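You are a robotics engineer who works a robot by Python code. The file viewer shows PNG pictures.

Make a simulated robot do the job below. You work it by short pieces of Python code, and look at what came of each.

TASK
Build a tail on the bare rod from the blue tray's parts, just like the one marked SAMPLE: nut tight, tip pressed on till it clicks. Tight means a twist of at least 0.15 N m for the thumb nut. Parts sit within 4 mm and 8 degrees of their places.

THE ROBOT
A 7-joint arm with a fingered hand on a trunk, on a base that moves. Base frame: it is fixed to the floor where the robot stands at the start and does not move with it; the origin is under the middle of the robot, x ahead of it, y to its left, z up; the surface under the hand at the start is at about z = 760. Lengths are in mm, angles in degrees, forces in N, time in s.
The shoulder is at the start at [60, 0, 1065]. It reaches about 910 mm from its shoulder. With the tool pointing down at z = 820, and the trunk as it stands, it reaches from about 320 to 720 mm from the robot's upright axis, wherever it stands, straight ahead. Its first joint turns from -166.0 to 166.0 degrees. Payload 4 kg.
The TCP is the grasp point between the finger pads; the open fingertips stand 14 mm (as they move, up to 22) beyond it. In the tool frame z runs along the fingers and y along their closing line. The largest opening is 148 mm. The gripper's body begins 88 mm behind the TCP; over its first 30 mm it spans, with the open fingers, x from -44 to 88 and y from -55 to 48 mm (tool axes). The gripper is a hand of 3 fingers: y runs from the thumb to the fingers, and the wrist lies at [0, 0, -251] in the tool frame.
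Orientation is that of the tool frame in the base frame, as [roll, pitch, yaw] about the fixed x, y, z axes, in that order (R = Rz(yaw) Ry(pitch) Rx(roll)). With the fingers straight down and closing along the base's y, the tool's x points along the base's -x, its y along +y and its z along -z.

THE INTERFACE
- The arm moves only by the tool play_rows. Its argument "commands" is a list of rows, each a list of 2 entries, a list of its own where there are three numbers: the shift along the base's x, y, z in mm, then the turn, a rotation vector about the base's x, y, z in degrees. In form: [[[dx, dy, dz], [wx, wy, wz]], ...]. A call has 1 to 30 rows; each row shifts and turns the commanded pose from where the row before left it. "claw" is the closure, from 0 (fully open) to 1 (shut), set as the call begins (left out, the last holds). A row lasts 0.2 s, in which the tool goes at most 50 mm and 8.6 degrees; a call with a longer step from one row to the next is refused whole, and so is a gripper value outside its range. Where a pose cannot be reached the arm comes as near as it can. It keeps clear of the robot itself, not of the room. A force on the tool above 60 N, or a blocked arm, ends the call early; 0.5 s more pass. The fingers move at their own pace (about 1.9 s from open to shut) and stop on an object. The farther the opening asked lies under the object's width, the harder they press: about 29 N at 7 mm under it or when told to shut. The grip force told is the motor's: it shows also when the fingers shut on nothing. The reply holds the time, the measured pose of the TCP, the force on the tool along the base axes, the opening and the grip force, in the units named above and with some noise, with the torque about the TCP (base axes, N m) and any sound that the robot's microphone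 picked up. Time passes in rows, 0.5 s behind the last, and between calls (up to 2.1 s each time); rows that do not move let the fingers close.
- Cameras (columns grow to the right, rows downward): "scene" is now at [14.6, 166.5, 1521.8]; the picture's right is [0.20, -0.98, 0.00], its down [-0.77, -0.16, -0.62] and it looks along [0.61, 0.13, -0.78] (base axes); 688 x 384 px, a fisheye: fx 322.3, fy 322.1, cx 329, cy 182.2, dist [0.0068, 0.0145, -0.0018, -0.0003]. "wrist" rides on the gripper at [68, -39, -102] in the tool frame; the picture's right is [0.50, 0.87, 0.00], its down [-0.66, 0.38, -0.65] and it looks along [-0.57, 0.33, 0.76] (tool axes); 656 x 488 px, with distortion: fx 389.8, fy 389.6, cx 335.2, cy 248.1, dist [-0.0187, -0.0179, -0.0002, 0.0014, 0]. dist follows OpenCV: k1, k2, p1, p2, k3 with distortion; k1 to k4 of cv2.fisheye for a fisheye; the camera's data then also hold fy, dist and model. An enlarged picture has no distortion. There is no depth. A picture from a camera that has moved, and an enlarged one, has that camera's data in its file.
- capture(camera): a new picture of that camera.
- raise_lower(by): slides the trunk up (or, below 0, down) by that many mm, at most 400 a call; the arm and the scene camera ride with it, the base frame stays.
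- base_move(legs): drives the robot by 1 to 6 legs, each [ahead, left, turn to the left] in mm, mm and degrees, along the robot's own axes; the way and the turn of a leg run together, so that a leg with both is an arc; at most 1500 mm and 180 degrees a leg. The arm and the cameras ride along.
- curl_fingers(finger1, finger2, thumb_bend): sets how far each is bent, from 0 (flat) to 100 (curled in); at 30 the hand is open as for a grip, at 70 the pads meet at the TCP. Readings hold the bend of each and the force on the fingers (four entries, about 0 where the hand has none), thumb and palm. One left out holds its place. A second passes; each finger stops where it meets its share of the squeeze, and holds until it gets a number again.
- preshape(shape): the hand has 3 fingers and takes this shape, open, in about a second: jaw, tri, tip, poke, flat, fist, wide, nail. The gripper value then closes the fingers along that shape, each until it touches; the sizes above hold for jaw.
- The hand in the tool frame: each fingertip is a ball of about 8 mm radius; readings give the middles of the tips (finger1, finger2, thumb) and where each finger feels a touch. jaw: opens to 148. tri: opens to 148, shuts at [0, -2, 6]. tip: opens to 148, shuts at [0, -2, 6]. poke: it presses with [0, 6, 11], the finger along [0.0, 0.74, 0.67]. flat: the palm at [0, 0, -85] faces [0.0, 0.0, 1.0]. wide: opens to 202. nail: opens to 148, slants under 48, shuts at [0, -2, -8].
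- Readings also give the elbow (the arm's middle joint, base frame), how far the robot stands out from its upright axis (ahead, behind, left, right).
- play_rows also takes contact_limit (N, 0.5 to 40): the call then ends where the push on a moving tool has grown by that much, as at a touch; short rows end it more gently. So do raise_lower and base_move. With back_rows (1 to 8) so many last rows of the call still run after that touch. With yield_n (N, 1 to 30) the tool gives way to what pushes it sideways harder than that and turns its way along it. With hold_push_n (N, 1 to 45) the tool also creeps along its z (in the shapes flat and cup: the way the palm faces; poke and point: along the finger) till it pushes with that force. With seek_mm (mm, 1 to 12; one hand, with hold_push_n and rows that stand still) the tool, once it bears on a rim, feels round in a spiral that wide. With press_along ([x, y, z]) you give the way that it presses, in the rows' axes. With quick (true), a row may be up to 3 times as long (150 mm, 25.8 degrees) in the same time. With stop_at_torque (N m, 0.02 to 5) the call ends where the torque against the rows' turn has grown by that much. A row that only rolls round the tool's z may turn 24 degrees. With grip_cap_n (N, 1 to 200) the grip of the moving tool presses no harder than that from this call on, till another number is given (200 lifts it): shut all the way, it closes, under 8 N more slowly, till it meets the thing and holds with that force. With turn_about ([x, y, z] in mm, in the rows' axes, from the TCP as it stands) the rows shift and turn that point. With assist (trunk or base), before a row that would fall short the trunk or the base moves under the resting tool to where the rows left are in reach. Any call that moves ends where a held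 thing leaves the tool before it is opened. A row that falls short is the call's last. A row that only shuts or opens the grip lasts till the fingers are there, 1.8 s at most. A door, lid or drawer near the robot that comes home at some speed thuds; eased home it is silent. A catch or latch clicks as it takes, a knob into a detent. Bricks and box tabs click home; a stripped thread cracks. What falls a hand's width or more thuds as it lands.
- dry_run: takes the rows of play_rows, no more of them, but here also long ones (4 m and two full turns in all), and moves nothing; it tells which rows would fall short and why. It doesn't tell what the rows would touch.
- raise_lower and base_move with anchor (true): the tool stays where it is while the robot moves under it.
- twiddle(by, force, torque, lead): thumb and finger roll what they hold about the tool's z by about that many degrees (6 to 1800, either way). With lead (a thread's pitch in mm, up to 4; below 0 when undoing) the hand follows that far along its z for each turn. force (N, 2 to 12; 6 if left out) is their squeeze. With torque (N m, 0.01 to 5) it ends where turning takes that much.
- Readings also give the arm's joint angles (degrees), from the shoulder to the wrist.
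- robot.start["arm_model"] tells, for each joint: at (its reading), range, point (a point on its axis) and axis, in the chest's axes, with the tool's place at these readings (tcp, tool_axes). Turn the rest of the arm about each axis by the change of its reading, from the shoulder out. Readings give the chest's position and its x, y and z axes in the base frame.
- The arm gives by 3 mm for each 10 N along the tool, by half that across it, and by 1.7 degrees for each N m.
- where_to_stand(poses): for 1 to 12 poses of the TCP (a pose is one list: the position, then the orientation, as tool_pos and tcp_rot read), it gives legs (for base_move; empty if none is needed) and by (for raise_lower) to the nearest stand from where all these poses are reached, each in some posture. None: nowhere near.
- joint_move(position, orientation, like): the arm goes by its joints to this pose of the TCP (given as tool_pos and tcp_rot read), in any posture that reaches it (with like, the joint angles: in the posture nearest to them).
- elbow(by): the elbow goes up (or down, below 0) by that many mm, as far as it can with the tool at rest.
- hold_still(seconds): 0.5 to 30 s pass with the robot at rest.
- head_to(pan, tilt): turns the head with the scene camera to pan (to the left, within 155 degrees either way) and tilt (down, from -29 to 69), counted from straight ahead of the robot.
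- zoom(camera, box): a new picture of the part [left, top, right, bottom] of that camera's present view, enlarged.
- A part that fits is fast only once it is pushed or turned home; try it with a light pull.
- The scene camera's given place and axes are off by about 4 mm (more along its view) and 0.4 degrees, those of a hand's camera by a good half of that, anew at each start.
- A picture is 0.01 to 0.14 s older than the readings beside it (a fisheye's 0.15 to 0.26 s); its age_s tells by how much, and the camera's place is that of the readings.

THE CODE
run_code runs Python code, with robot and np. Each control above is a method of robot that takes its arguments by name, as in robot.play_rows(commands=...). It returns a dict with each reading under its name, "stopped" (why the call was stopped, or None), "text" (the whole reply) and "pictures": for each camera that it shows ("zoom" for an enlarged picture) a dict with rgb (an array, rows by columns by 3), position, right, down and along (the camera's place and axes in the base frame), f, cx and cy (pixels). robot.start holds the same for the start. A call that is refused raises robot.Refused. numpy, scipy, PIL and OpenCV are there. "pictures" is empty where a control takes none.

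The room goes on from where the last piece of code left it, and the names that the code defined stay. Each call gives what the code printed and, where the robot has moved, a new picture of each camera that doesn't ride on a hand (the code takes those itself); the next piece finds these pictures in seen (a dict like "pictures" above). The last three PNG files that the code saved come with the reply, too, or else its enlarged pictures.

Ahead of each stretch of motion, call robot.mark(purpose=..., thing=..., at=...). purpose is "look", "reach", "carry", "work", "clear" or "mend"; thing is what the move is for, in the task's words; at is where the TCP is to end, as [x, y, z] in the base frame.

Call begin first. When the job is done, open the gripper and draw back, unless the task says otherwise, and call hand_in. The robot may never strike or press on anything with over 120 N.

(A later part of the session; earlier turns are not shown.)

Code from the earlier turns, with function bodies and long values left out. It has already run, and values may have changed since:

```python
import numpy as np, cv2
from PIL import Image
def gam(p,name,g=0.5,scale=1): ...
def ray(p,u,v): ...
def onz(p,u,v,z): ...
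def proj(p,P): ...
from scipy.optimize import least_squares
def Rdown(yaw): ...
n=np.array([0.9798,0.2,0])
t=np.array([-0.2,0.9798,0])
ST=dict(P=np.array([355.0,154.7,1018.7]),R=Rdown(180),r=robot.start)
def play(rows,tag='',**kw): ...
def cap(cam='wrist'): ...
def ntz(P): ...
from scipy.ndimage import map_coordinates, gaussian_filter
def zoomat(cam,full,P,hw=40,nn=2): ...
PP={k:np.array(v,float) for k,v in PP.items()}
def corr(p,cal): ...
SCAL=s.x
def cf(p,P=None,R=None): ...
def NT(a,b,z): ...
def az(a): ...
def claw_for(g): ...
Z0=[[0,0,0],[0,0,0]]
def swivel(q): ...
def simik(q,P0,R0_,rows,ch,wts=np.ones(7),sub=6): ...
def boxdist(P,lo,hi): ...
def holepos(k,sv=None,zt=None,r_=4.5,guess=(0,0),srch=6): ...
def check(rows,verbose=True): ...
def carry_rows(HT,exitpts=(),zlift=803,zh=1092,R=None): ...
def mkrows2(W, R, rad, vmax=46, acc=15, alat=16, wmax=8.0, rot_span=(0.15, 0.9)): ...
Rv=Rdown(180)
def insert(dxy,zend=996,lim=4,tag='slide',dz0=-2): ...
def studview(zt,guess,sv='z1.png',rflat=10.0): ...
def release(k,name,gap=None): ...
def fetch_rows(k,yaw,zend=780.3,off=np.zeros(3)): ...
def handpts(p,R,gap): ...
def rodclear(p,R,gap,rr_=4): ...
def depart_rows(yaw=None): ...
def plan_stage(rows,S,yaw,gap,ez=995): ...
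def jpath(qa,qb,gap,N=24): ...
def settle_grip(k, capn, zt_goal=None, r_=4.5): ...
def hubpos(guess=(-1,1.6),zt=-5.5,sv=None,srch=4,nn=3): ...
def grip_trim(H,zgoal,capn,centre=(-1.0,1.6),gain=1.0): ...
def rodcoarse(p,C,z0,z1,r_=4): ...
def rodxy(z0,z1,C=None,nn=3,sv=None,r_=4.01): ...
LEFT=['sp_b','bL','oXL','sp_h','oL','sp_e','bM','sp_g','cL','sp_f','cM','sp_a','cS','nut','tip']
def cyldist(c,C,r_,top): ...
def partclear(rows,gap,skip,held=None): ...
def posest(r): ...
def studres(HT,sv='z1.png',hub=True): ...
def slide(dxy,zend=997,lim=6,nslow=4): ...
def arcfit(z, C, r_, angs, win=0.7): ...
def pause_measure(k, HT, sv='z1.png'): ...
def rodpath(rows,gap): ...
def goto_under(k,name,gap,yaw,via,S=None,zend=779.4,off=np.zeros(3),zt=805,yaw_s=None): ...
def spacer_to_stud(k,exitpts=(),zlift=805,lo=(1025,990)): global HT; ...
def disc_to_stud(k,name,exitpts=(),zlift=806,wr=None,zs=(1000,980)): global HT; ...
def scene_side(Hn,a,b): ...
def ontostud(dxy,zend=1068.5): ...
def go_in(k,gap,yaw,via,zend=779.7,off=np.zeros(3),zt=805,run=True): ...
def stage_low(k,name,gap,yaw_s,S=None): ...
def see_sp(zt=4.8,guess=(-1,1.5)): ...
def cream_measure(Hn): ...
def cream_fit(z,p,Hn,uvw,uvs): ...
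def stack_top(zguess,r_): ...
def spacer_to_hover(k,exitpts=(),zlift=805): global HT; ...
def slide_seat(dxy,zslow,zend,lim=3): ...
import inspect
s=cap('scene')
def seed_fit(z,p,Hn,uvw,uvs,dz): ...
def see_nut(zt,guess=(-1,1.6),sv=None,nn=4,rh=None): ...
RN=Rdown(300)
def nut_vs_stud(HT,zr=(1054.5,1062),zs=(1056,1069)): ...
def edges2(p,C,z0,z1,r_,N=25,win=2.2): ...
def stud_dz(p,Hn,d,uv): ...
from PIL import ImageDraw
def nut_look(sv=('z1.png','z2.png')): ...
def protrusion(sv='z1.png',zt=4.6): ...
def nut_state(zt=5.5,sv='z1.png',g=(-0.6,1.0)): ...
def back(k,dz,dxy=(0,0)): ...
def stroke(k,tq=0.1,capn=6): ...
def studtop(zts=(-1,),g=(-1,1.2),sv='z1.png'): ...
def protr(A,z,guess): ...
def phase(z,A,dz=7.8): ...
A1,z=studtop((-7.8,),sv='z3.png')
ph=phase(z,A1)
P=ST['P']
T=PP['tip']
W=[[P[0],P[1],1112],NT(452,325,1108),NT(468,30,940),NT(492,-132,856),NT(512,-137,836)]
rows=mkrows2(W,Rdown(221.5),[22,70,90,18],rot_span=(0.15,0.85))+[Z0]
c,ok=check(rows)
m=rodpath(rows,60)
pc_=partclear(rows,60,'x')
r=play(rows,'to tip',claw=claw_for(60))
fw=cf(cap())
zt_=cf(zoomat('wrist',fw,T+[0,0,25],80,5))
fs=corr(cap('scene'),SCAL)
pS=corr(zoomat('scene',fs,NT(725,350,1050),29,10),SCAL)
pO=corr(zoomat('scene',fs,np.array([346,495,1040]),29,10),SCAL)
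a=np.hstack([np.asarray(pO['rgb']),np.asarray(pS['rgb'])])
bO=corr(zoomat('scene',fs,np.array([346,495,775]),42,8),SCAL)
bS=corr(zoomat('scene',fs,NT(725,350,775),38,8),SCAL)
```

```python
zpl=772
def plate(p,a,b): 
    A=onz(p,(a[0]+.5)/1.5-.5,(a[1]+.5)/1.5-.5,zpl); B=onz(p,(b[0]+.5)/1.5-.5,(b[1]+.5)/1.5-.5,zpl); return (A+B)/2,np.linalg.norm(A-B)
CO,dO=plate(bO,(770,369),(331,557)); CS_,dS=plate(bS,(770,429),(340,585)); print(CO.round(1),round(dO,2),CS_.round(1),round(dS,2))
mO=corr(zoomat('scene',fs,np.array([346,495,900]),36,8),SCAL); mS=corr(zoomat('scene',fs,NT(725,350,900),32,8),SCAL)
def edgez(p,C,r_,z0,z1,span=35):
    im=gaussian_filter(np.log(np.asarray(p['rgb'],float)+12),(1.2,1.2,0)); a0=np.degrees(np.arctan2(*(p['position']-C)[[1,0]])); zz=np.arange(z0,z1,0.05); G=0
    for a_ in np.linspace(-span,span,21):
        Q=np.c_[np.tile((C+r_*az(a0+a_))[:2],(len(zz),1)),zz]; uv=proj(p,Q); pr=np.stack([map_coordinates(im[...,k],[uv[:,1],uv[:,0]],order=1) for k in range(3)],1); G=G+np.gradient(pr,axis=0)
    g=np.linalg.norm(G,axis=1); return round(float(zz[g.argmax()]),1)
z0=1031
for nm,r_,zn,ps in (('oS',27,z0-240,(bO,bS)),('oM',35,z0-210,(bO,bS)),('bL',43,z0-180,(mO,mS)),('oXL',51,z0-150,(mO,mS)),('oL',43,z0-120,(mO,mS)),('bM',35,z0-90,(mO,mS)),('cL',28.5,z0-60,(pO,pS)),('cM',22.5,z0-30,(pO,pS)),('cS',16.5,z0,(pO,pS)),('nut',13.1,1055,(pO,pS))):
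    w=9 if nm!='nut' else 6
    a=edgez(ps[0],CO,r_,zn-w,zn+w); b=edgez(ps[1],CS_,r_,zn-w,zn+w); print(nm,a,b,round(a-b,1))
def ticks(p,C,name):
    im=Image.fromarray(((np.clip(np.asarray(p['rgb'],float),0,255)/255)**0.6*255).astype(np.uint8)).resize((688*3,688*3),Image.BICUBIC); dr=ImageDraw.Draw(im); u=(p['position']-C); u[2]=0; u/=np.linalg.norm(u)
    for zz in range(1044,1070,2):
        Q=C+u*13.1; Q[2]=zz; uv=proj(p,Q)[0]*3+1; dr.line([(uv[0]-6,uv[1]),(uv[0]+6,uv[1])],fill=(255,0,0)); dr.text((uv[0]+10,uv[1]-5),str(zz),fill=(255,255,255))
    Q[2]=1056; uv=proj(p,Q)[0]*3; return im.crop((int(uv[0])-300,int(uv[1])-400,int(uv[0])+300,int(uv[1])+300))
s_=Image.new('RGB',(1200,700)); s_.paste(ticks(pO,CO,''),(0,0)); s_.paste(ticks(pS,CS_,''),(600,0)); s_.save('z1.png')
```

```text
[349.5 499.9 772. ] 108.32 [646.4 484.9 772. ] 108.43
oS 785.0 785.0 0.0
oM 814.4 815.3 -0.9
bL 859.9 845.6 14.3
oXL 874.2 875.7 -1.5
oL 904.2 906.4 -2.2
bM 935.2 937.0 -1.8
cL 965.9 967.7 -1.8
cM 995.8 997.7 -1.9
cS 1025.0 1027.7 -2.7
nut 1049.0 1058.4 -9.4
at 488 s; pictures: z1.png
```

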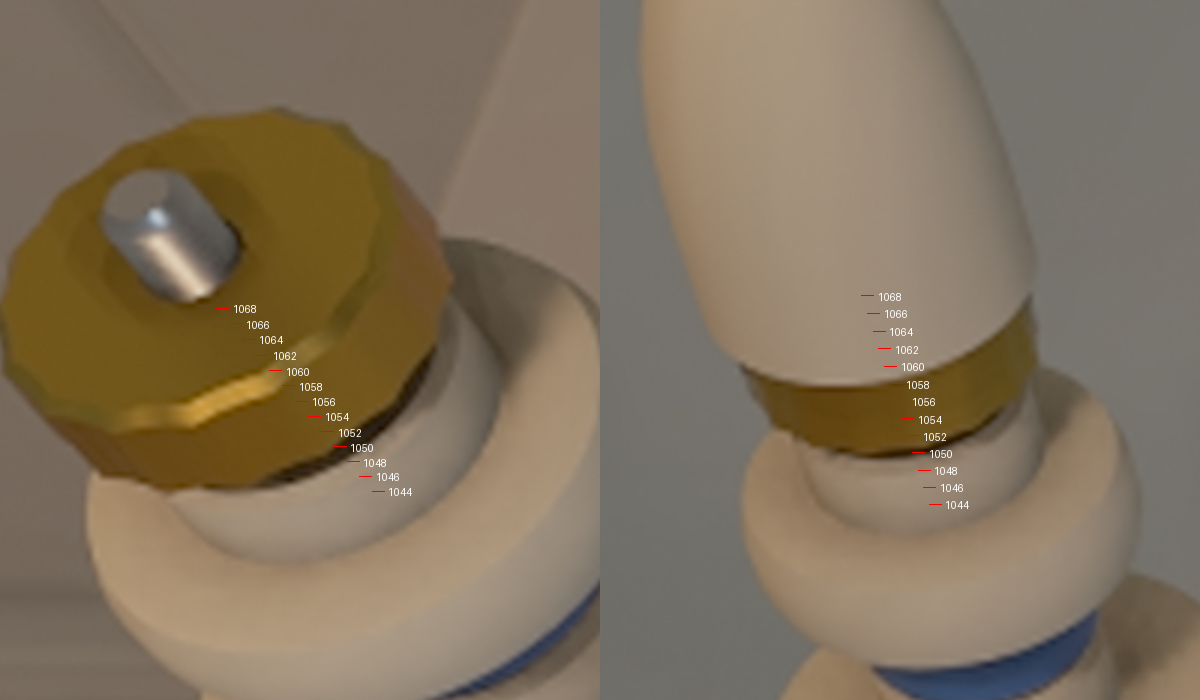

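```python
def contour(p,seed,mask_fn=None,N=120,rmin=20,rmax=None):
    # outline of the cream tip: strongest warm-to-grey edge on rays from a seed
    a=gaussian_filter(np.asarray(p['rgb'],float),(1.2,1.2,0)); w=np.log(a[...,0]+10)*1.0-np.log(a[...,2]+10)*0.6; pts=[]
    for th in np.linspace(0,2*np.pi,N,endpoint=False):
        s_=np.arange(rmin,rmax or 300,0.25); u=seed[0]+s_*np.cos(th); v=seed[1]+s_*np.sin(th); ok=(u>1)&(v>1)&(u<w.shape[1]-2)&(v<w.shape[0]-2); u,v=u[ok],v[ok]
        g=-np.gradient(map_coordinates(w,[v,u],order=1)); j=np.argmax(g>0.45*g.max()); j=j+np.argmax(g[j:j+24]); 
        if mask_fn is None or mask_fn(u[j],v[j]): pts.append((u[j],v[j]))
    return np.array(pts)
def prof(h,R_,H_,a,b): return R_*np.clip(1-(np.clip(h,0,None)/H_)**a,0,None)**(1/b)
def silres(p,pts,B,ax,shape):
    # signed distance of each sight ray to the tip's surface
    R_,H_,a,b=shape; c=p['position']; hs=H_*np.sin(np.linspace(0,np.pi/2,90)); rs=prof(hs,*shape); out=[]
    for u,v in pts:
        d=ray(p,u,v); d=d/np.linalg.norm(d); dn=d@ax; s_=((B-c)@ax+hs)/dn; X=c+s_[:,None]*d-(B+hs[:,None]*ax); out.append((np.linalg.norm(X,axis=1)-rs).min()*abs(dn)**0.5)
    return np.array(out)
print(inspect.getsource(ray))
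ptsW=contour(zt_,(360,250),lambda u,v: not (u<312 and v<238),rmin=30,rmax=260)
ptsS=contour(pS,(358,265),None,rmin=20,rmax=110); ptsS=ptsS[ptsS[:,1]<315]
up=np.array([0,0,1.])
def f(x): return np.r_[silres(zt_,ptsW,np.array([x[0],x[1],764.5]),up,x[2:6]),silres(pS,ptsS,np.array([CS_[0]+x[7]*t[0],CS_[1]+x[7]*t[1],x[6]]),up,x[2:6])]
s=least_squares(f,[T[0],T[1],14,48,2.5,2,1060.5,0],loss='cauchy',f_scale=0.15); print(s.x.round(2),np.median(np.abs(s.fun))); TS=s.x[2:6]; TB=np.array([s.x[0],s.x[1],764.5]); print([(h,round(float(prof(h,*TS)),2)) for h in (0,5,10,15,20,25,30,40)])
def drawtip(p,B,ax,pts,name,sc=1.5):
    im=Image.fromarray(((np.clip(np.asarray(p['rgb'],float),0,255)/255)**0.6*255).astype(np.uint8)); im=im.resize((int(im.width*sc),int(im.height*sc)),Image.BICUBIC); dr=ImageDraw.Draw(im)
    e1=np.cross(ax,[0,1,0]); e1/=np.linalg.norm(e1); e2=np.cross(ax,e1)
    for h in (0,15,30,40,TS[1]-1):
        r_=prof(h,*TS); uv=proj(p,np.array([B+h*ax+r_*(np.cos(a)*e1+np.sin(a)*e2) for a in np.linspace(0,6.29,60)]))*sc+(sc-1)/2; dr.line([tuple(x) for x in uv],fill=(255,0,0))
    for u,v in pts*sc: dr.ellipse([u-1,v-1,u+2,v+2],fill=(0,255,0))
    im.save(name)
drawtip(zt_,TB,up,ptsW,'z1.png'); drawtip(pS,np.array([CS_[0]+s.x[7]*t[0],CS_[1]+s.x[7]*t[1],s.x[6]]),up,ptsS,'z2.png')
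```

```text
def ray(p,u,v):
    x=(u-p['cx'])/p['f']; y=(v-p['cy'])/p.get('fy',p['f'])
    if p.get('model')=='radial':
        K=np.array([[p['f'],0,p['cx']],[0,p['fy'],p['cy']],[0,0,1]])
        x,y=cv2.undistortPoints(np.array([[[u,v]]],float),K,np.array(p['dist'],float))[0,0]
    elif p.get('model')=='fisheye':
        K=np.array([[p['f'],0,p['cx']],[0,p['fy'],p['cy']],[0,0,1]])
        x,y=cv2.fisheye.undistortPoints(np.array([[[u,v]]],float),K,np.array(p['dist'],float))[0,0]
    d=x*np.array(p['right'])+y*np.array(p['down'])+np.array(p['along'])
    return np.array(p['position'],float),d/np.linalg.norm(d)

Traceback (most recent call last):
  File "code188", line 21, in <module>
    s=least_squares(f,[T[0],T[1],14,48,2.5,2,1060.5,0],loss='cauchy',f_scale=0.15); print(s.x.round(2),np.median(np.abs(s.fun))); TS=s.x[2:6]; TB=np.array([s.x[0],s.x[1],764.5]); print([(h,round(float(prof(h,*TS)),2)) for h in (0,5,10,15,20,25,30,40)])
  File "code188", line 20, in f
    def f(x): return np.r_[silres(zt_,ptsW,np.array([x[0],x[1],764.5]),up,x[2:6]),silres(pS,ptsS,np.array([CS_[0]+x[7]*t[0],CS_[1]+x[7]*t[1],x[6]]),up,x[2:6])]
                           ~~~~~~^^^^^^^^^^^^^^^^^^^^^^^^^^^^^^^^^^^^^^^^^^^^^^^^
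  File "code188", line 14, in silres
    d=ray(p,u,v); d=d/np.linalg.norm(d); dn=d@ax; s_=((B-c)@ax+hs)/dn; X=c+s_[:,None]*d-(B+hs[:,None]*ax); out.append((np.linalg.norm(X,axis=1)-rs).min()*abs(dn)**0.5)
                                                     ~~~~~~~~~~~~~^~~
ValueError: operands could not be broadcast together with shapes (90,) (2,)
at 488 s; pictures: none, as the robot has not moved
```

```python
def silres(p,pts,B,ax,shape):
    R_,H_,a,b=shape; c=np.array(p['position'],float); hs=H_*np.sin(np.linspace(0,np.pi/2,120)); rs=prof(hs,*shape); out=[]
    for u,v in pts:
        d=ray(p,u,v)[1]; dn=d@ax; s_=((B-c)@ax+hs)/dn; X=c+s_[:,None]*d-(B+hs[:,None]*ax); out.append((np.linalg.norm(X,axis=1)-rs).min()*abs(dn)**0.5)
    return np.array(out)
def f(x): return np.r_[silres(zt_,ptsW,np.array([x[0],x[1],764.5]),up,x[2:6]),silres(pS,ptsS,np.array([CS_[0]+x[7]*t[0],CS_[1]+x[7]*t[1],x[6]]),up,x[2:6])]
s=least_squares(f,[T[0],T[1],14,48,2.5,2,1060.5,0],loss='cauchy',f_scale=0.15); print(s.x.round(2),np.median(np.abs(s.fun))); TS=s.x[2:6]; TB=np.array([s.x[0],s.x[1],764.5]); print([(h,round(float(prof(h,*TS)),2)) for h in (0,5,10,15,20,25,30,40)])
def drawtip(p,B,ax,pts,name,sc=1.5):
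    im=Image.fromarray(((np.clip(np.asarray(p['rgb'],float),0,255)/255)**0.6*255).astype(np.uint8)); im=im.resize((int(im.width*sc),int(im.height*sc)),Image.BICUBIC); dr=ImageDraw.Draw(im)
    e1=np.cross(ax,[0,1,0]); e1/=np.linalg.norm(e1); e2=np.cross(ax,e1)
    for h in (0,15,30,40,TS[1]-1):
        r_=prof(h,*TS); uv=proj(p,np.array([B+h*ax+r_*(np.cos(a)*e1+np.sin(a)*e2) for a in np.linspace(0,6.29,60)]))*sc+(sc-1)/2; dr.line([tuple(x) for x in uv],fill=(255,0,0))
    for u,v in pts*sc: dr.ellipse([u-1,v-1,u+2,v+2],fill=(0,255,0))
    im.save(name)
drawtip(zt_,TB,up,ptsW,'z1.png'); drawtip(pS,np.array([CS_[0]+s.x[7]*t[0],CS_[1]+s.x[7]*t[1],s.x[6]]),up,ptsS,'z2.png'); print(T)
```

```text
code188:9: RuntimeWarning: divide by zero encountered in power
  def prof(h,R_,H_,a,b): return R_*np.clip(1-(np.clip(h,0,None)/H_)**a,0,None)**(1/b)
[ 570.12  -20.51   15.05   43.64    3.17    1.7  1060.33   -0.38] 0.052344464403829574
[(0, 15.05), (5, 15.04), (10, 14.97), (15, 14.75), (20, 14.29), (25, 13.48), (30, 12.15), (40, 6.51)]
[568.66117159 -23.78590971 766.        ]
at 488 s; pictures: z1.png, z2.png
```

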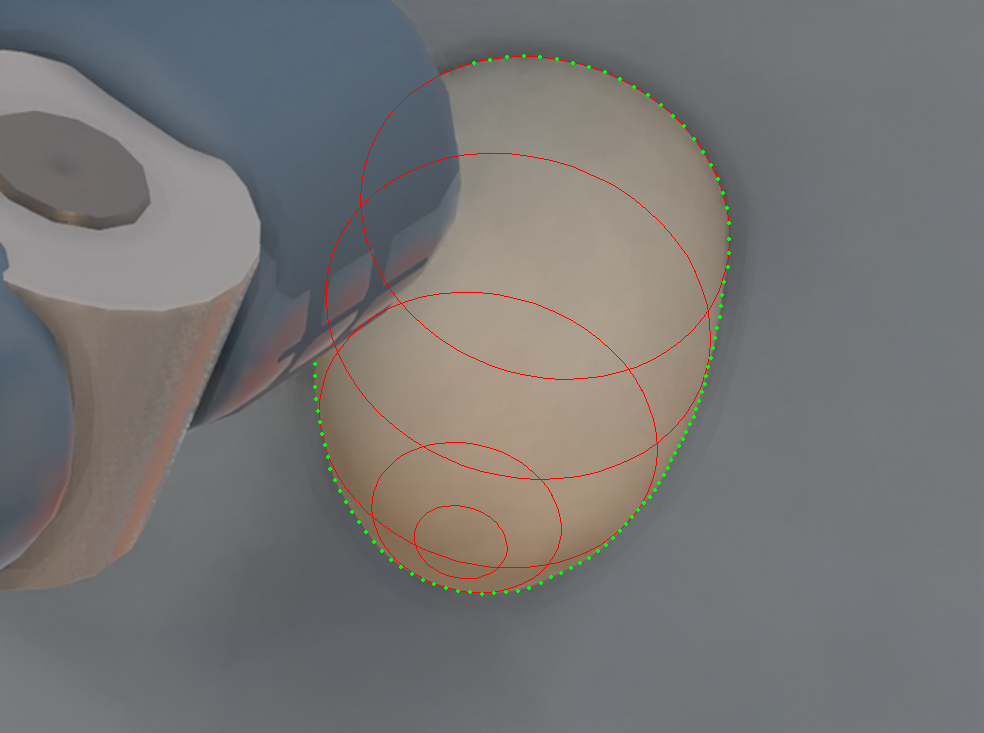

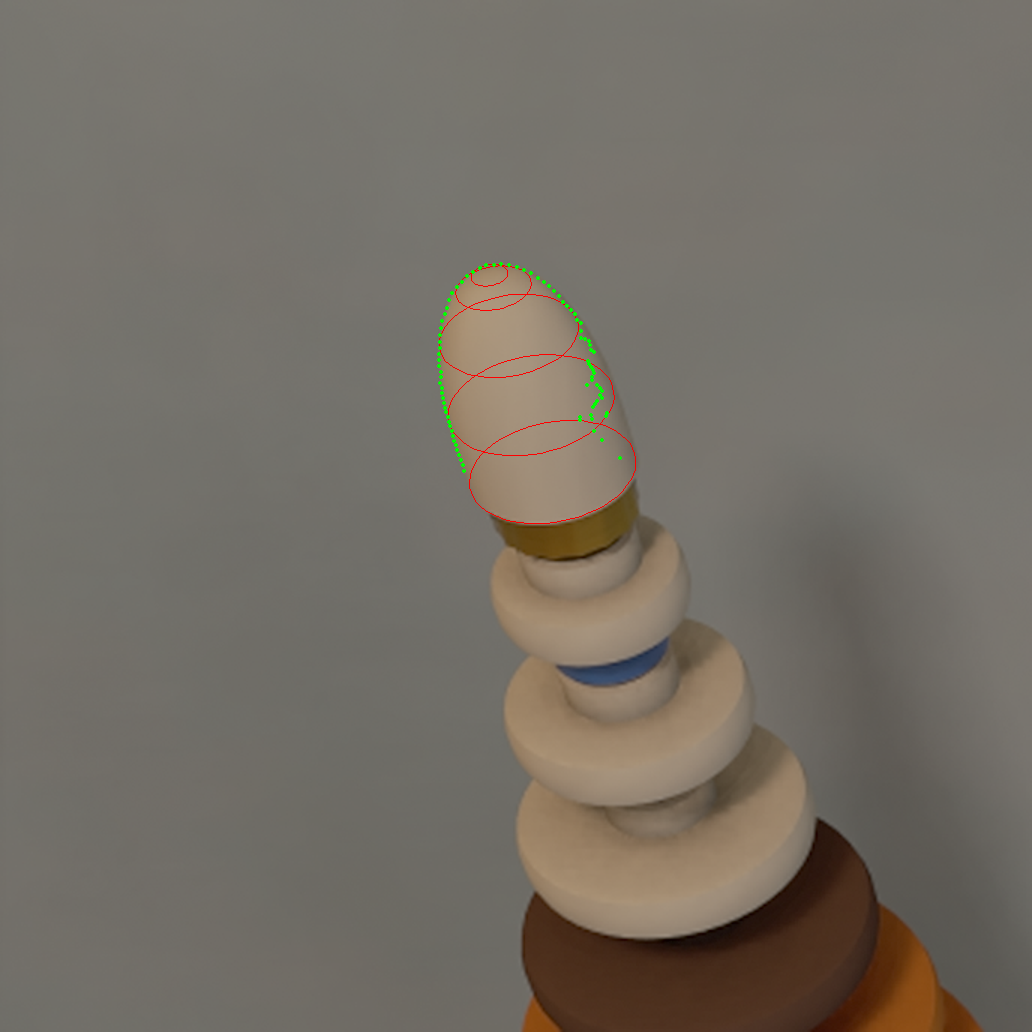

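```python
G=TB-ST['R']@np.array([-1,1.4,0]); G[2]=786.5
W=[np.r_[G[:2]-10*n[:2],797],G]
rows=mkrows2(W,None,[14],vmax=30,acc=10)+[Z0]; c,ok=check(rows)
P=ST['P'].copy(); m=[]
for d_,w_ in rows:
    for k_ in range(4):
        P=P+np.array(d_)/4; m.append(min(cyldist(c_,TB,15,809)-rad for c_,rad in handpts(P,ST['R'],60)))
print('tip clearance',round(min(m),1)); assert ok and c>8 and min(m)>4
r=play(rows,'in'); print(r['finger forces'],r['fingertips'])
def tip_in_tool(B0,sv='z1.png',mask=None,tilt=False,nn=5):
    full=cf(cap(),np.zeros(3),Rv); B0=Rv@np.array(B0,float); z=cf(zoomat('wrist',full,B0+[0,0,24],125,nn),np.zeros(3),Rv)
    seed=proj(z,B0+[0,0,25])[0]; pts=contour(z,seed,mask,N=160,rmin=30,rmax=230)
    def f(x):
        ax=np.array([x[3],x[4],1.]) if tilt else up; return np.r_[silres(z,pts,x[:3],ax/np.linalg.norm(ax),TS),0.3*x[3:5]]
    x=np.r_[B0,0,0]
    for fs_ in (1.0,0.3,0.1): s=least_squares(f,x,loss='cauchy',f_scale=fs_); x=s.x
    ax=np.array([x[3],x[4],1.]); ax/=np.linalg.norm(ax); good=np.abs(s.fun[:-2])<0.25
    drawtip(z,x[:3],ax,pts[good],sv); print('  tip base in tool',(Rv.T@x[:3]).round(2),'tilt',np.degrees(x[3:5]).round(1),'good',good.sum(),np.median(np.abs(s.fun[:-2][good])).round(3)); return Rv.T@x[:3],z
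B,z=tip_in_tool((-1,1.4,22)); gam(cap(),'z2.png',0.7,1.3)
```

```text
rows 6 min shelf clearance 29.3 | every row is in reach
tip clearance 4.9
in t 489.6 pos [569.6, -23.4, 788.1] cmd [570.3, -22.2, 786.5] rot [-179.9, -0.1, -138.6] F [-0.6, -0.5, -0.2] gap 61.2 grip 0.0 elb n,t,z 376 -131 1310 chest z 1058.9   
[0.0, 0.0, 0.1, 0.0, 0.0, 0.0] [[33.1, 19.3, 6.3], [-33.8, 18.6, 6.0], [0.0, -38.0, 6.3]]
  tip base in tool [-0.97  0.9  22.82] tilt [0. 0.] good 159 0.053
at 490 s; pictures: scene, z1.png, z2.png
```

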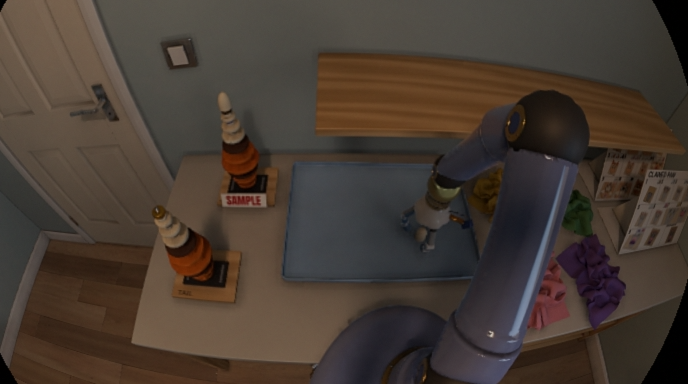

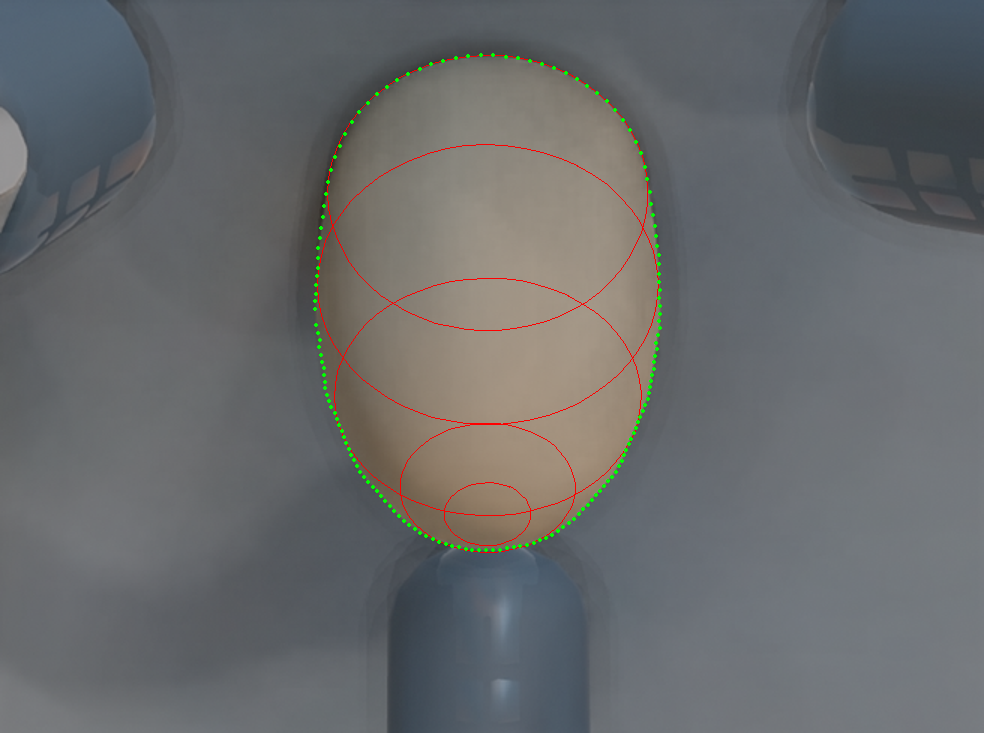

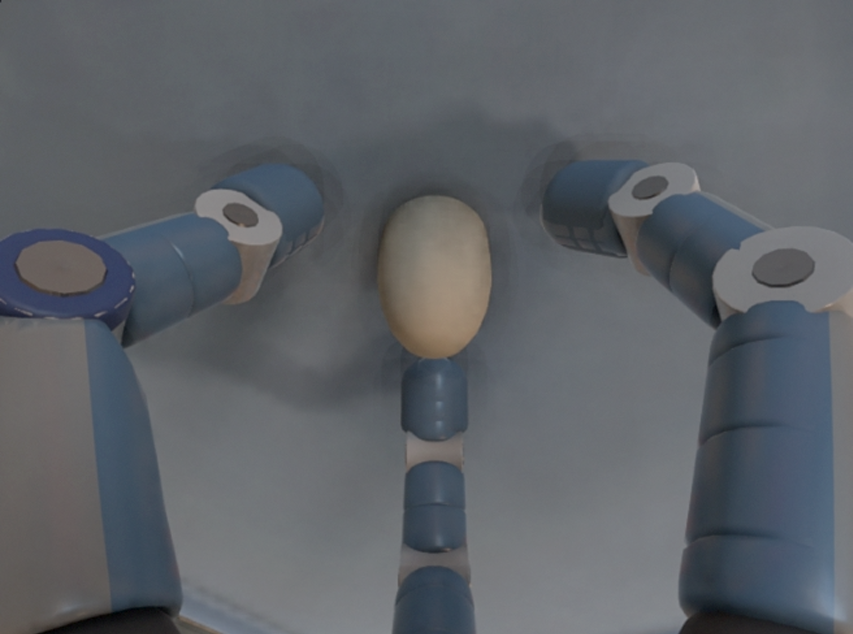

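```python
r=play([[[0,0,-1.5],[0,0,0]]]+[Z0]*4,'grip',claw=1.0,grip_cap_n=16); print(r['finger forces'],r['touch'],r['fingertips'],r.get('mean force'))
B,z=tip_in_tool((-1,1.0,21.5),tilt=True); gam(cap(),'z2.png',0.7,1.3)
```

```text
grip t 491.1 pos [569.4, -23.9, 786.6] cmd [570.3, -22.2, 785.0] rot [-179.9, -0.1, -138.7] F [0.2, 0.1, 0.3] gap 28.5 grip 0.1 elb n,t,z 378 -129 1309 chest z 1058.9   
Traceback (most recent call last):
  File "code191", line 1, in <module>
    r=play([[[0,0,-1.5],[0,0,0]]]+[Z0]*4,'grip',claw=1.0,grip_cap_n=16); print(r['finger forces'],r['touch'],r['fingertips'],r.get('mean force'))
                                                                                                  ~^^^^^^^^^
KeyError: 'touch'
at 491 s; pictures: scene
```

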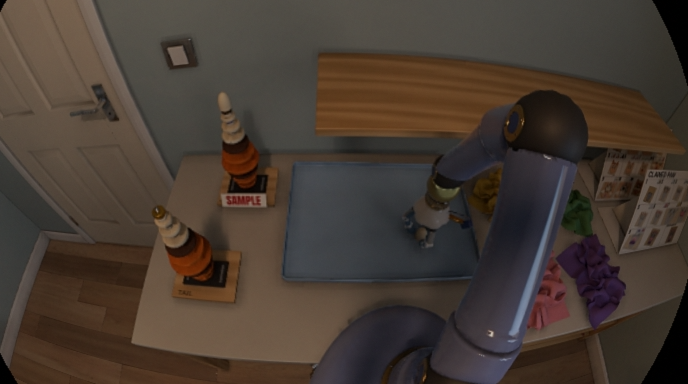

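```python
r=play([Z0]*2,'grip'); print(r['finger forces'],r.get('touch'),r['fingertips'],r.get('mean force'))
B,z=tip_in_tool((-1,1.0,21.5),tilt=True); gam(cap(),'z2.png',0.7,1.3)
```

```text
grip t 491.9 pos [569.3, -23.9, 786.5] cmd [570.3, -22.2, 785.0] rot [-179.9, -0.1, -138.7] F [-0.4, -0.5, 0.5] gap 25.8 grip 15.7 elb n,t,z 378 -129 1309 chest z 1058.9   
[12.8, 12.7, 0.0, 0.0, 12.8, 0.1] [[12.3, 6.6, 5.9], [-12.1, 6.5, 6.2], [0.9, -14.2, 5.8]] [[16.2, 9.4, 5.3], [-16.3, 9.6, 5.3], [-0.7, -18.8, 5.4]] [-0.08, 0.2, 0.5]
  tip base in tool [-0.89  0.79 20.87] tilt [-0.6 -0.5] good 122 0.038
at 492 s; pictures: scene, z1.png, z2.png
```

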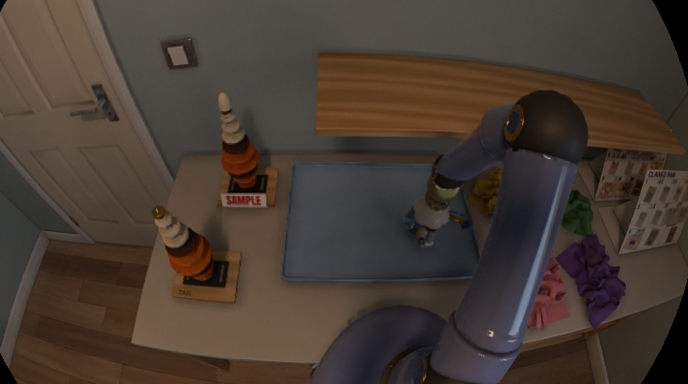

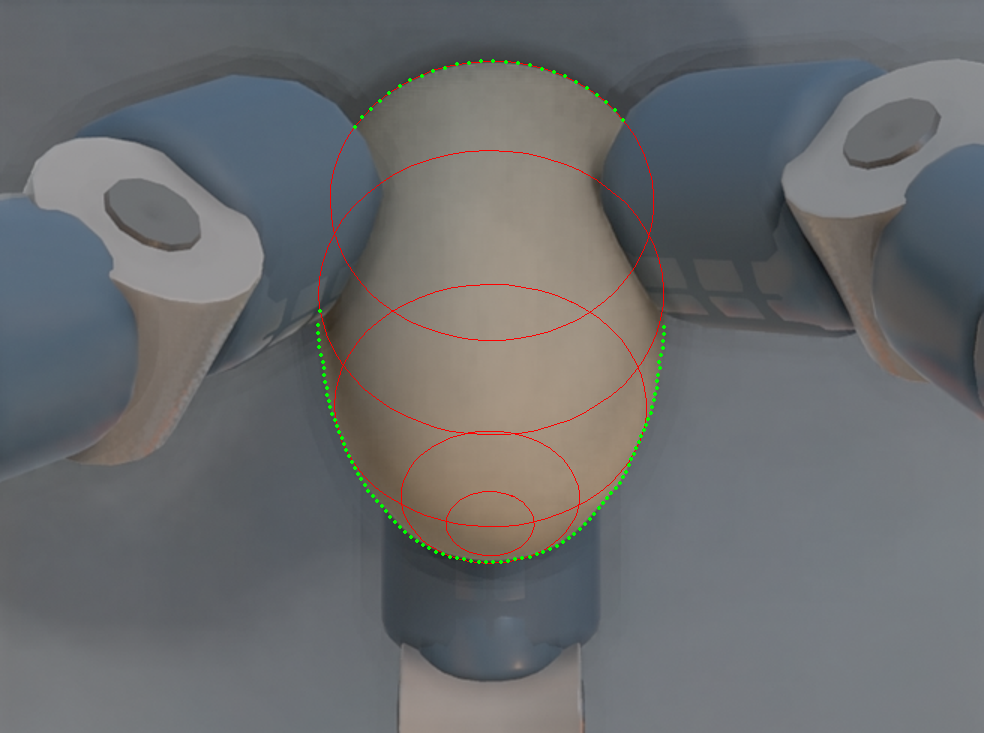

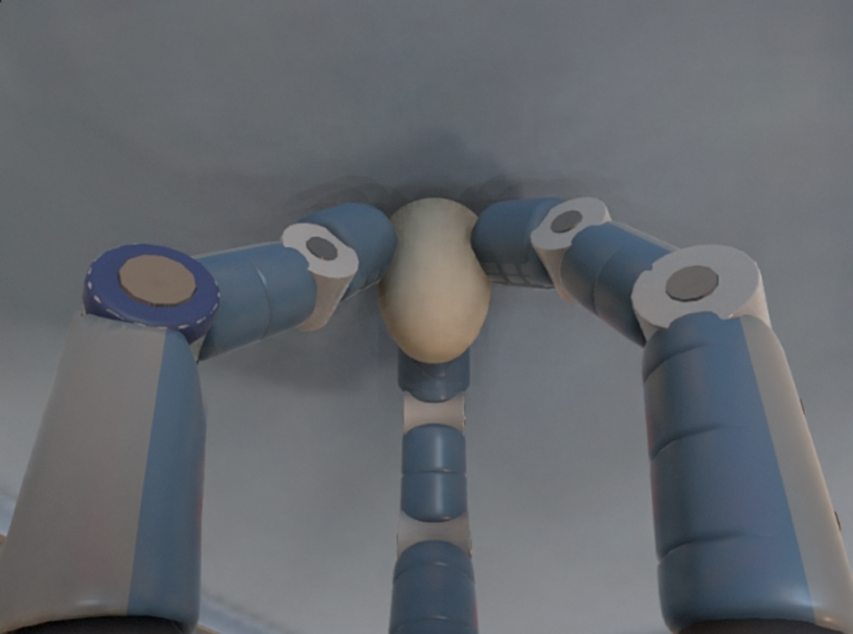

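```python
BT=B.copy(); RODN=np.array([343.25,498.17,0]); T=RODN-RN@np.r_[BT[:2],0]; P=ST['P']; zh=1114
W=[np.r_[P[:2]-4*n[:2],812],NT(500,-110,870),NT(468,90,1000),NT(450,325,zh+12),[T[0],T[1],zh+9],[T[0],T[1],zh]]
rows=mkrows2(W,RN,[14,40,90,60,8],rot_span=(0.2,0.9))+[Z0]*2; c,ok=check(rows); m=rodpath(rows,26)
qs=simik(ST['r']['joint angles'],None,None,rows,np.array(ST['r']['chest position']),sub=4); print([round(q[6]) for q in qs[::4]])
assert ok and c>10 and len(rows)<=30
robot.mark(purpose='carry',thing='tip',at=[float(T[0]),float(T[1]),1088])
r=play(rows,'carry'); LEFT.remove('tip'); print(r['finger forces'],r['joint angles'])
full=cf(cap()); zw=cf(zoomat('wrist',full,np.array([RODN[0],RODN[1],1078]),80,6)); gam(zw,'z1.png',0.6,1.5); gam(full,'z3.png',0.7,1.3)
fs=corr(cap('scene'),SCAL); p=corr(zoomat('scene',fs,np.array([347,496,1090]),29,10),SCAL); gam(p,'z2.png',0.6,1.5)
```

```text
rows 22 min shelf clearance 19.0 | every row is in reach
  rod clearance 33.9
[-120, -117, -123, -124, -127, -126]
carry t 496.5 pos [342.6, 496.1, 1114.6] cmd [344.4, 497.8, 1114.0] rot [-179.9, -0.2, -60.3] F [0.4, 0.8, -0.6] gap 25.8 grip 16.7 elb n,t,z 326 119 1292 chest z 1058.9   
[13.1, 12.0, 0.1, 0.0, 13.6, 0.0] [-53.7, 42.0, 43.0, 48.2, -27.6, 97.6, -125.2]
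at 496 s; pictures: scene, z1.png, z3.png, z2.png
```

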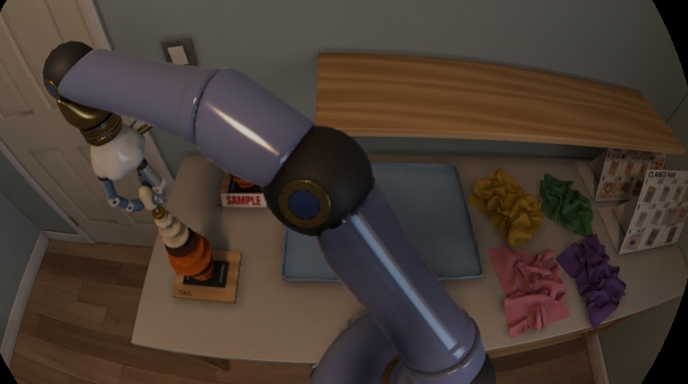

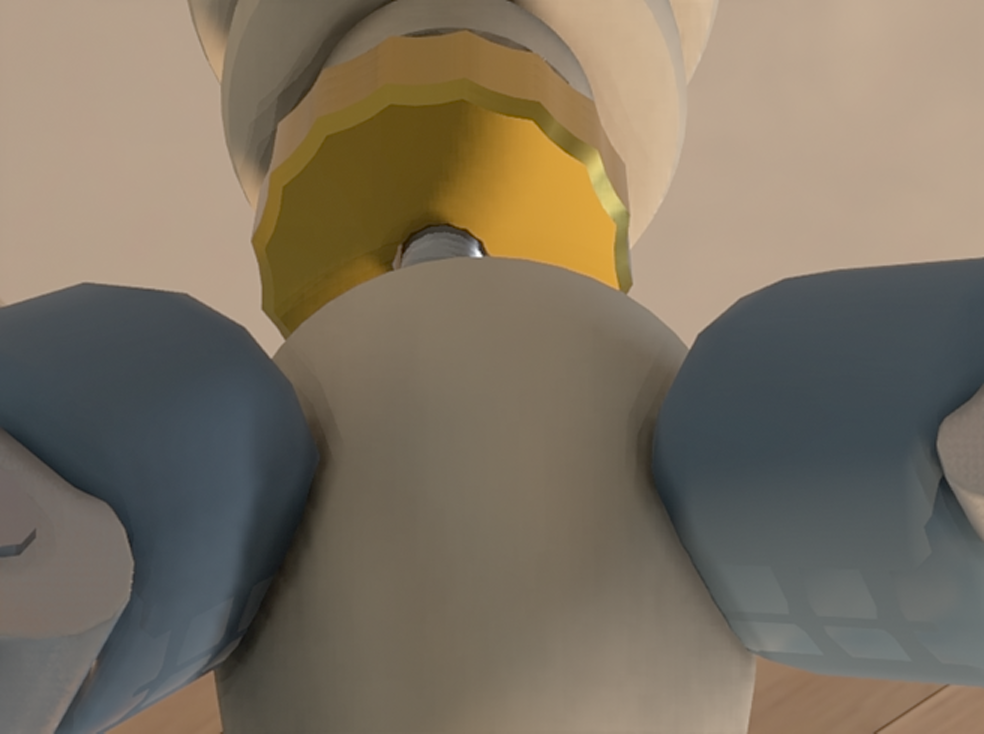

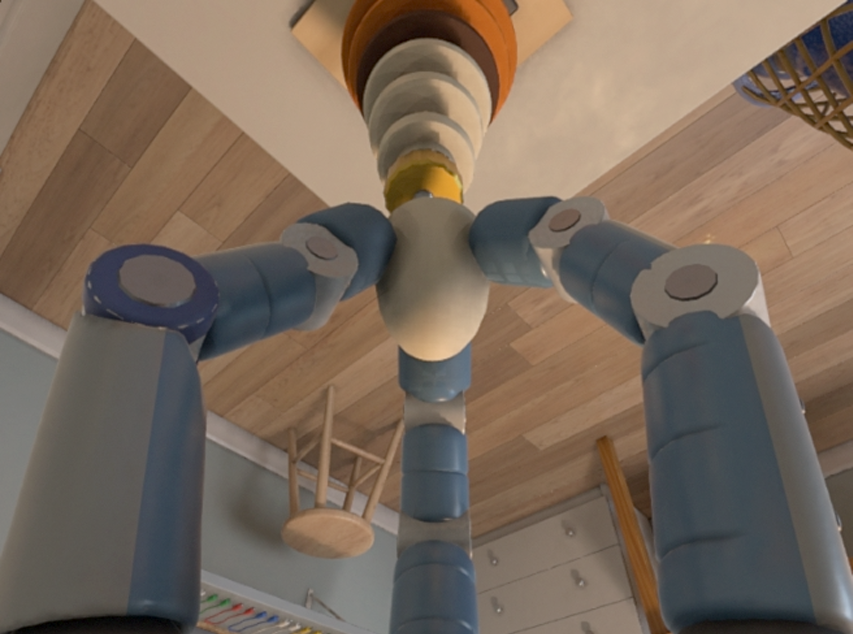

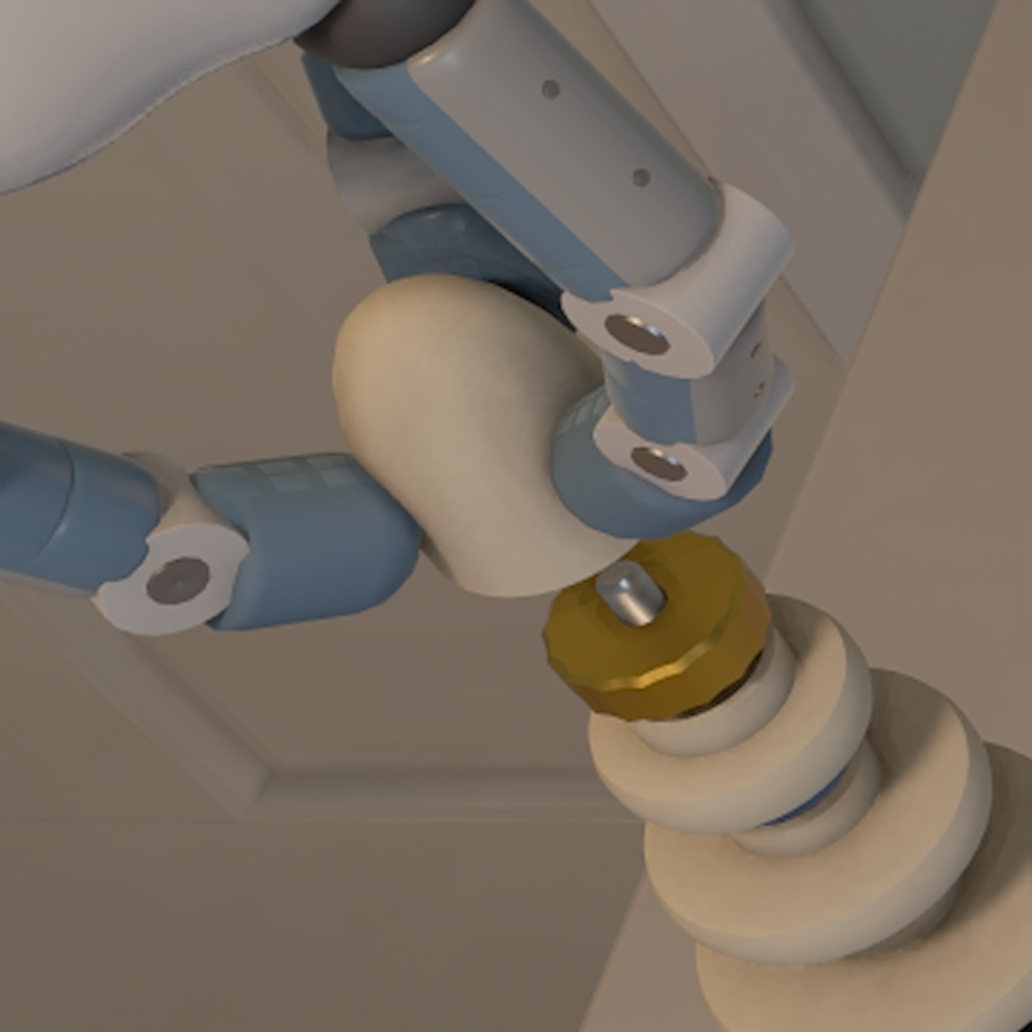

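```python
def edge_fit(p,curve,x0,win=4,iters=4):
    # fit a parametric outline (pixels) to the nearest strong edges
    im=gaussian_filter(np.log(np.asarray(p['rgb'],float)+12),(1.2,1.2,0)); x=np.array(x0,float)
    for it in range(iters):
        uv,nn_=curve(x); s_=np.arange(-win,win,0.1); off=[]
        for a_,b_ in zip(uv,nn_):
            pr=np.stack([map_coordinates(im[...,k],[a_[1]+s_*b_[1],a_[0]+s_*b_[0]],order=1) for k in range(3)],1); off.append(s_[np.linalg.norm(np.gradient(pr,axis=0),axis=1).argmax()])
        E=uv+np.array(off)[:,None]*nn_
        s=least_squares(lambda y:((curve(y)[0]-E)*nn_).sum(1),x,loss='cauchy',f_scale=0.5); x=s.x; win=max(win*0.6,2)
    return x,np.median(np.abs(s.fun)),E
def ring(p,C,rfun,angs):
    P=np.array([C+rfun(a)*az(a) for a in angs]); P2=np.array([C+rfun(a+0.3)*az(a+0.3) for a in angs]); uv=proj(p,P); tg=proj(p,P2)-uv; tg/=np.linalg.norm(tg,axis=1)[:,None]; return uv,np.c_[tg[:,1],-tg[:,0]]
def sides(p,B,hs):
    # outline points of the tip at heights hs (both sides)
    c=np.array(p['position']); out=[];nn_=[]
    for h,sg in hs:
        r_=prof(h,*TS); dr=(prof(h+.05,*TS)-prof(h-.05,*TS))/0.1; C=B+[0,0,h]; v=c-C; D=np.hypot(*v[:2]); a0=np.degrees(np.arctan2(v[1],v[0])); cs=np.clip((r_+dr*v[2])/D,-1,1)
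        a_=a0+sg*np.degrees(np.arccos(cs)); Q=C+r_*az(a_); N=az(a_)-np.array([0,0,dr]); uv=proj(p,Q)[0]; e=proj(p,Q+0.2*N)[0]-uv; out.append(uv); nn_.append(e/np.linalg.norm(e))
    return np.array(out),np.array(nn_)
def tip_vs_stud(ztop,hole=True,angN=(-60,60)):
    Bw=ST['P']+ST['R']@BT; full=cf(cap()); zw=cf(zoomat('wrist',full,np.array([Bw[0],Bw[1],(Bw[2]+ztop)/2]),80,6)); cam=zw['position']; a0=np.degrees(np.arctan2(*(cam-Bw)[[1,0]]))
    x,q,E1=edge_fit(zw,lambda x:ring(zw,np.r_[x,Bw[2]],lambda a:15.05,a0+np.arange(-50,51,3)),Bw[:2],win=12); Bw=np.r_[x,Bw[2]]; print('  tip base in tool',(ST['R'].T@(Bw-ST['P'])).round(2),round(q,2))
    return Bw,zw,a0,E1
Bw,zw,a0,E1=tip_vs_stud(1063)
N0=onz(zw,441/1.5,262/1.5,1063.0)
x,q,E2=edge_fit(zw,lambda x:ring(zw,np.r_[x,1063.0],lambda a:3.47,a0+np.arange(-85,86,6)),N0[:2],win=4); Nw=np.r_[x,1063.0]; print('nut',Nw.round(2),q)
v=(Nw-zw['position'])[:2]; v/=np.linalg.norm(v); lat1=np.array([-v[1],v[0],0]); l1=(Nw-Bw)@lat1; print('wrist lat',round(l1,2),lat1.round(2),'radial',round((Nw-Bw)[:2]@v,2))
# scene
as_=np.degrees(np.arctan2(*(p['position']-Bw)[[1,0]])); B0=onz(p,540/1.5,510/1.5,Bw[2])
def cur(x):
    B_=np.r_[x,Bw[2]]; a,b=ring(p,B_,lambda a:15.05,as_+np.arange(-80,12,4)); c,d=sides(p,B_,[(h,-1) for h in (2,4,6,20,23,26,29,32,35,37,39,41)]+[(h,1) for h in (24,27,30,33,35,37,39,41)]); return np.vstack([a,c]),np.vstack([b,d])
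x,q,E3=edge_fit(p,cur,B0[:2],win=12); Bs=np.r_[x,Bw[2]]; print('scene tip',(Bs-Bw).round(2),round(q,2))
p2=dict(p); p2['position']=p['position']+(Bw-Bs)
S0=onz(p2,617/1.5,577/1.5,1070.8); x,q,E4=edge_fit(p2,lambda x:ring(p2,np.r_[x,1070.8],lambda a:2.0,np.arange(0,360,12)),S0[:2],win=3); Ss=np.r_[x,1070.8]
v2=(Ss-p2['position'])[:2]; v2/=np.linalg.norm(v2); lat2=np.array([-v2[1],v2[0],0]); l2=(Ss-Bw)@lat2; print('scene lat',round(l2,2),lat2.round(2),'radial',round((Ss-Bw)[:2]@v2,2),round(q,2))
d=np.linalg.solve(np.array([lat1[:2],lat2[:2]]),[l1,l2]); print('d',d.round(2),'stud top z',round(1070.8+((Ss-Bw)[:2]@v2-d@v2)*(p2['position'][2]-1070.8)/np.linalg.norm((Ss-p2['position'])[:2]),2),'tip base z',Bw[2].round(2))
def dots(p,Es,name,sc=1.5):
    im=Image.fromarray(((np.clip(np.asarray(p['rgb'],float),0,255)/255)**0.6*255).astype(np.uint8)); im=im.resize((int(im.width*sc),int(im.height*sc)),Image.BICUBIC); dr=ImageDraw.Draw(im)
    for u,v in np.vstack(Es)*sc+(sc-1)/2: dr.ellipse([u-1,v-1,u+1,v+1],fill=(0,255,0))
    im.save(name)
dots(zw,[E1,E2],'z1.png'); dots(p,[E3,E4],'z2.png')
```

```text
tip base in tool [-0.77  0.13 20.87] 0.35
nut [ 344.34  501.59 1063.  ] 0.3071528328398313
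wrist lat -2.94 [-0.54 -0.84  0.  ] radial 1.36
scene tip [ 1.95 -5.49  0.  ] 0.41
scene lat 0.18 [-0.85  0.52  0.  ] radial 4.94 0.46
d [1.38 2.61] stud top z 1072.89 tip base z 1093.13
at 496 s; pictures: z1.png, z2.png
```

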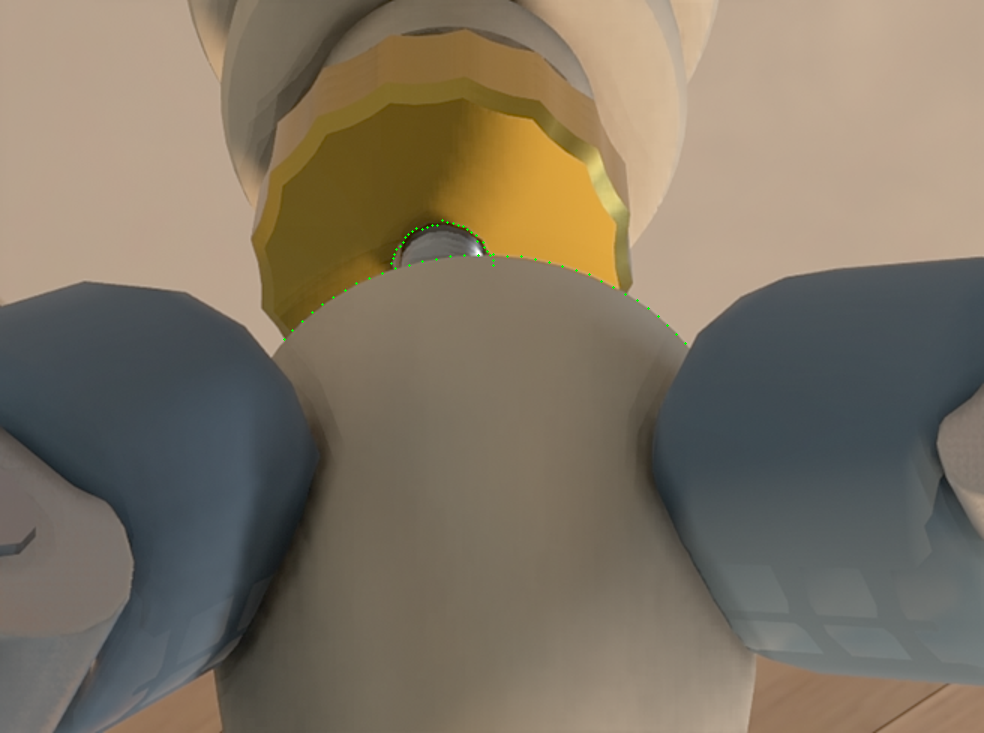

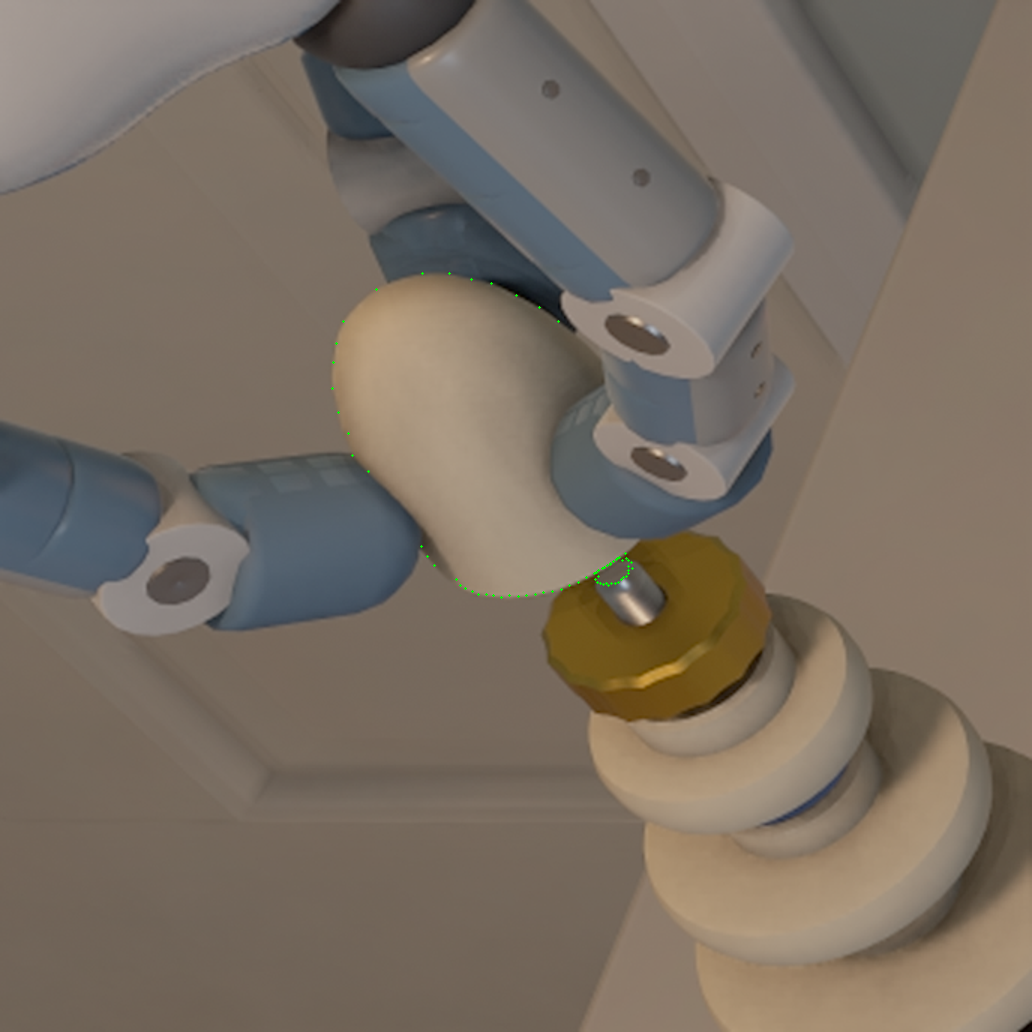

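```python
BT=np.array([-0.77,0.13,20.87])
rows=[[[1.0,1.9,-4],[0,0,0]],[[0.45,0.7,-6],[0,0,0]],[[0,0,-4],[0,0,0]],[[0,0,-2],[0,0,0]]]+[Z0]*2
r=play(rows,'lower')
Bw,zw,a0,E1=tip_vs_stud(1065); gam(zw,'z1.png',0.6,1.5)
fs=corr(cap('scene'),SCAL); p=corr(zoomat('scene',fs,np.array([347,496,1082]),29,10),SCAL); gam(p,'z2.png',0.6,1.5)
```

```text
lower t 497.7 pos [344.5, 499.0, 1099.0] cmd [345.8, 500.4, 1098.0] rot [-179.9, -0.2, -60.3] F [-0.5, -0.2, 0.4] gap 25.9 grip 15.7 elb n,t,z 333 119 1287 chest z 1058.9   
  tip base in tool [-0.8   0.06 20.87] 0.28
at 498 s; pictures: scene, z1.png, z2.png
```

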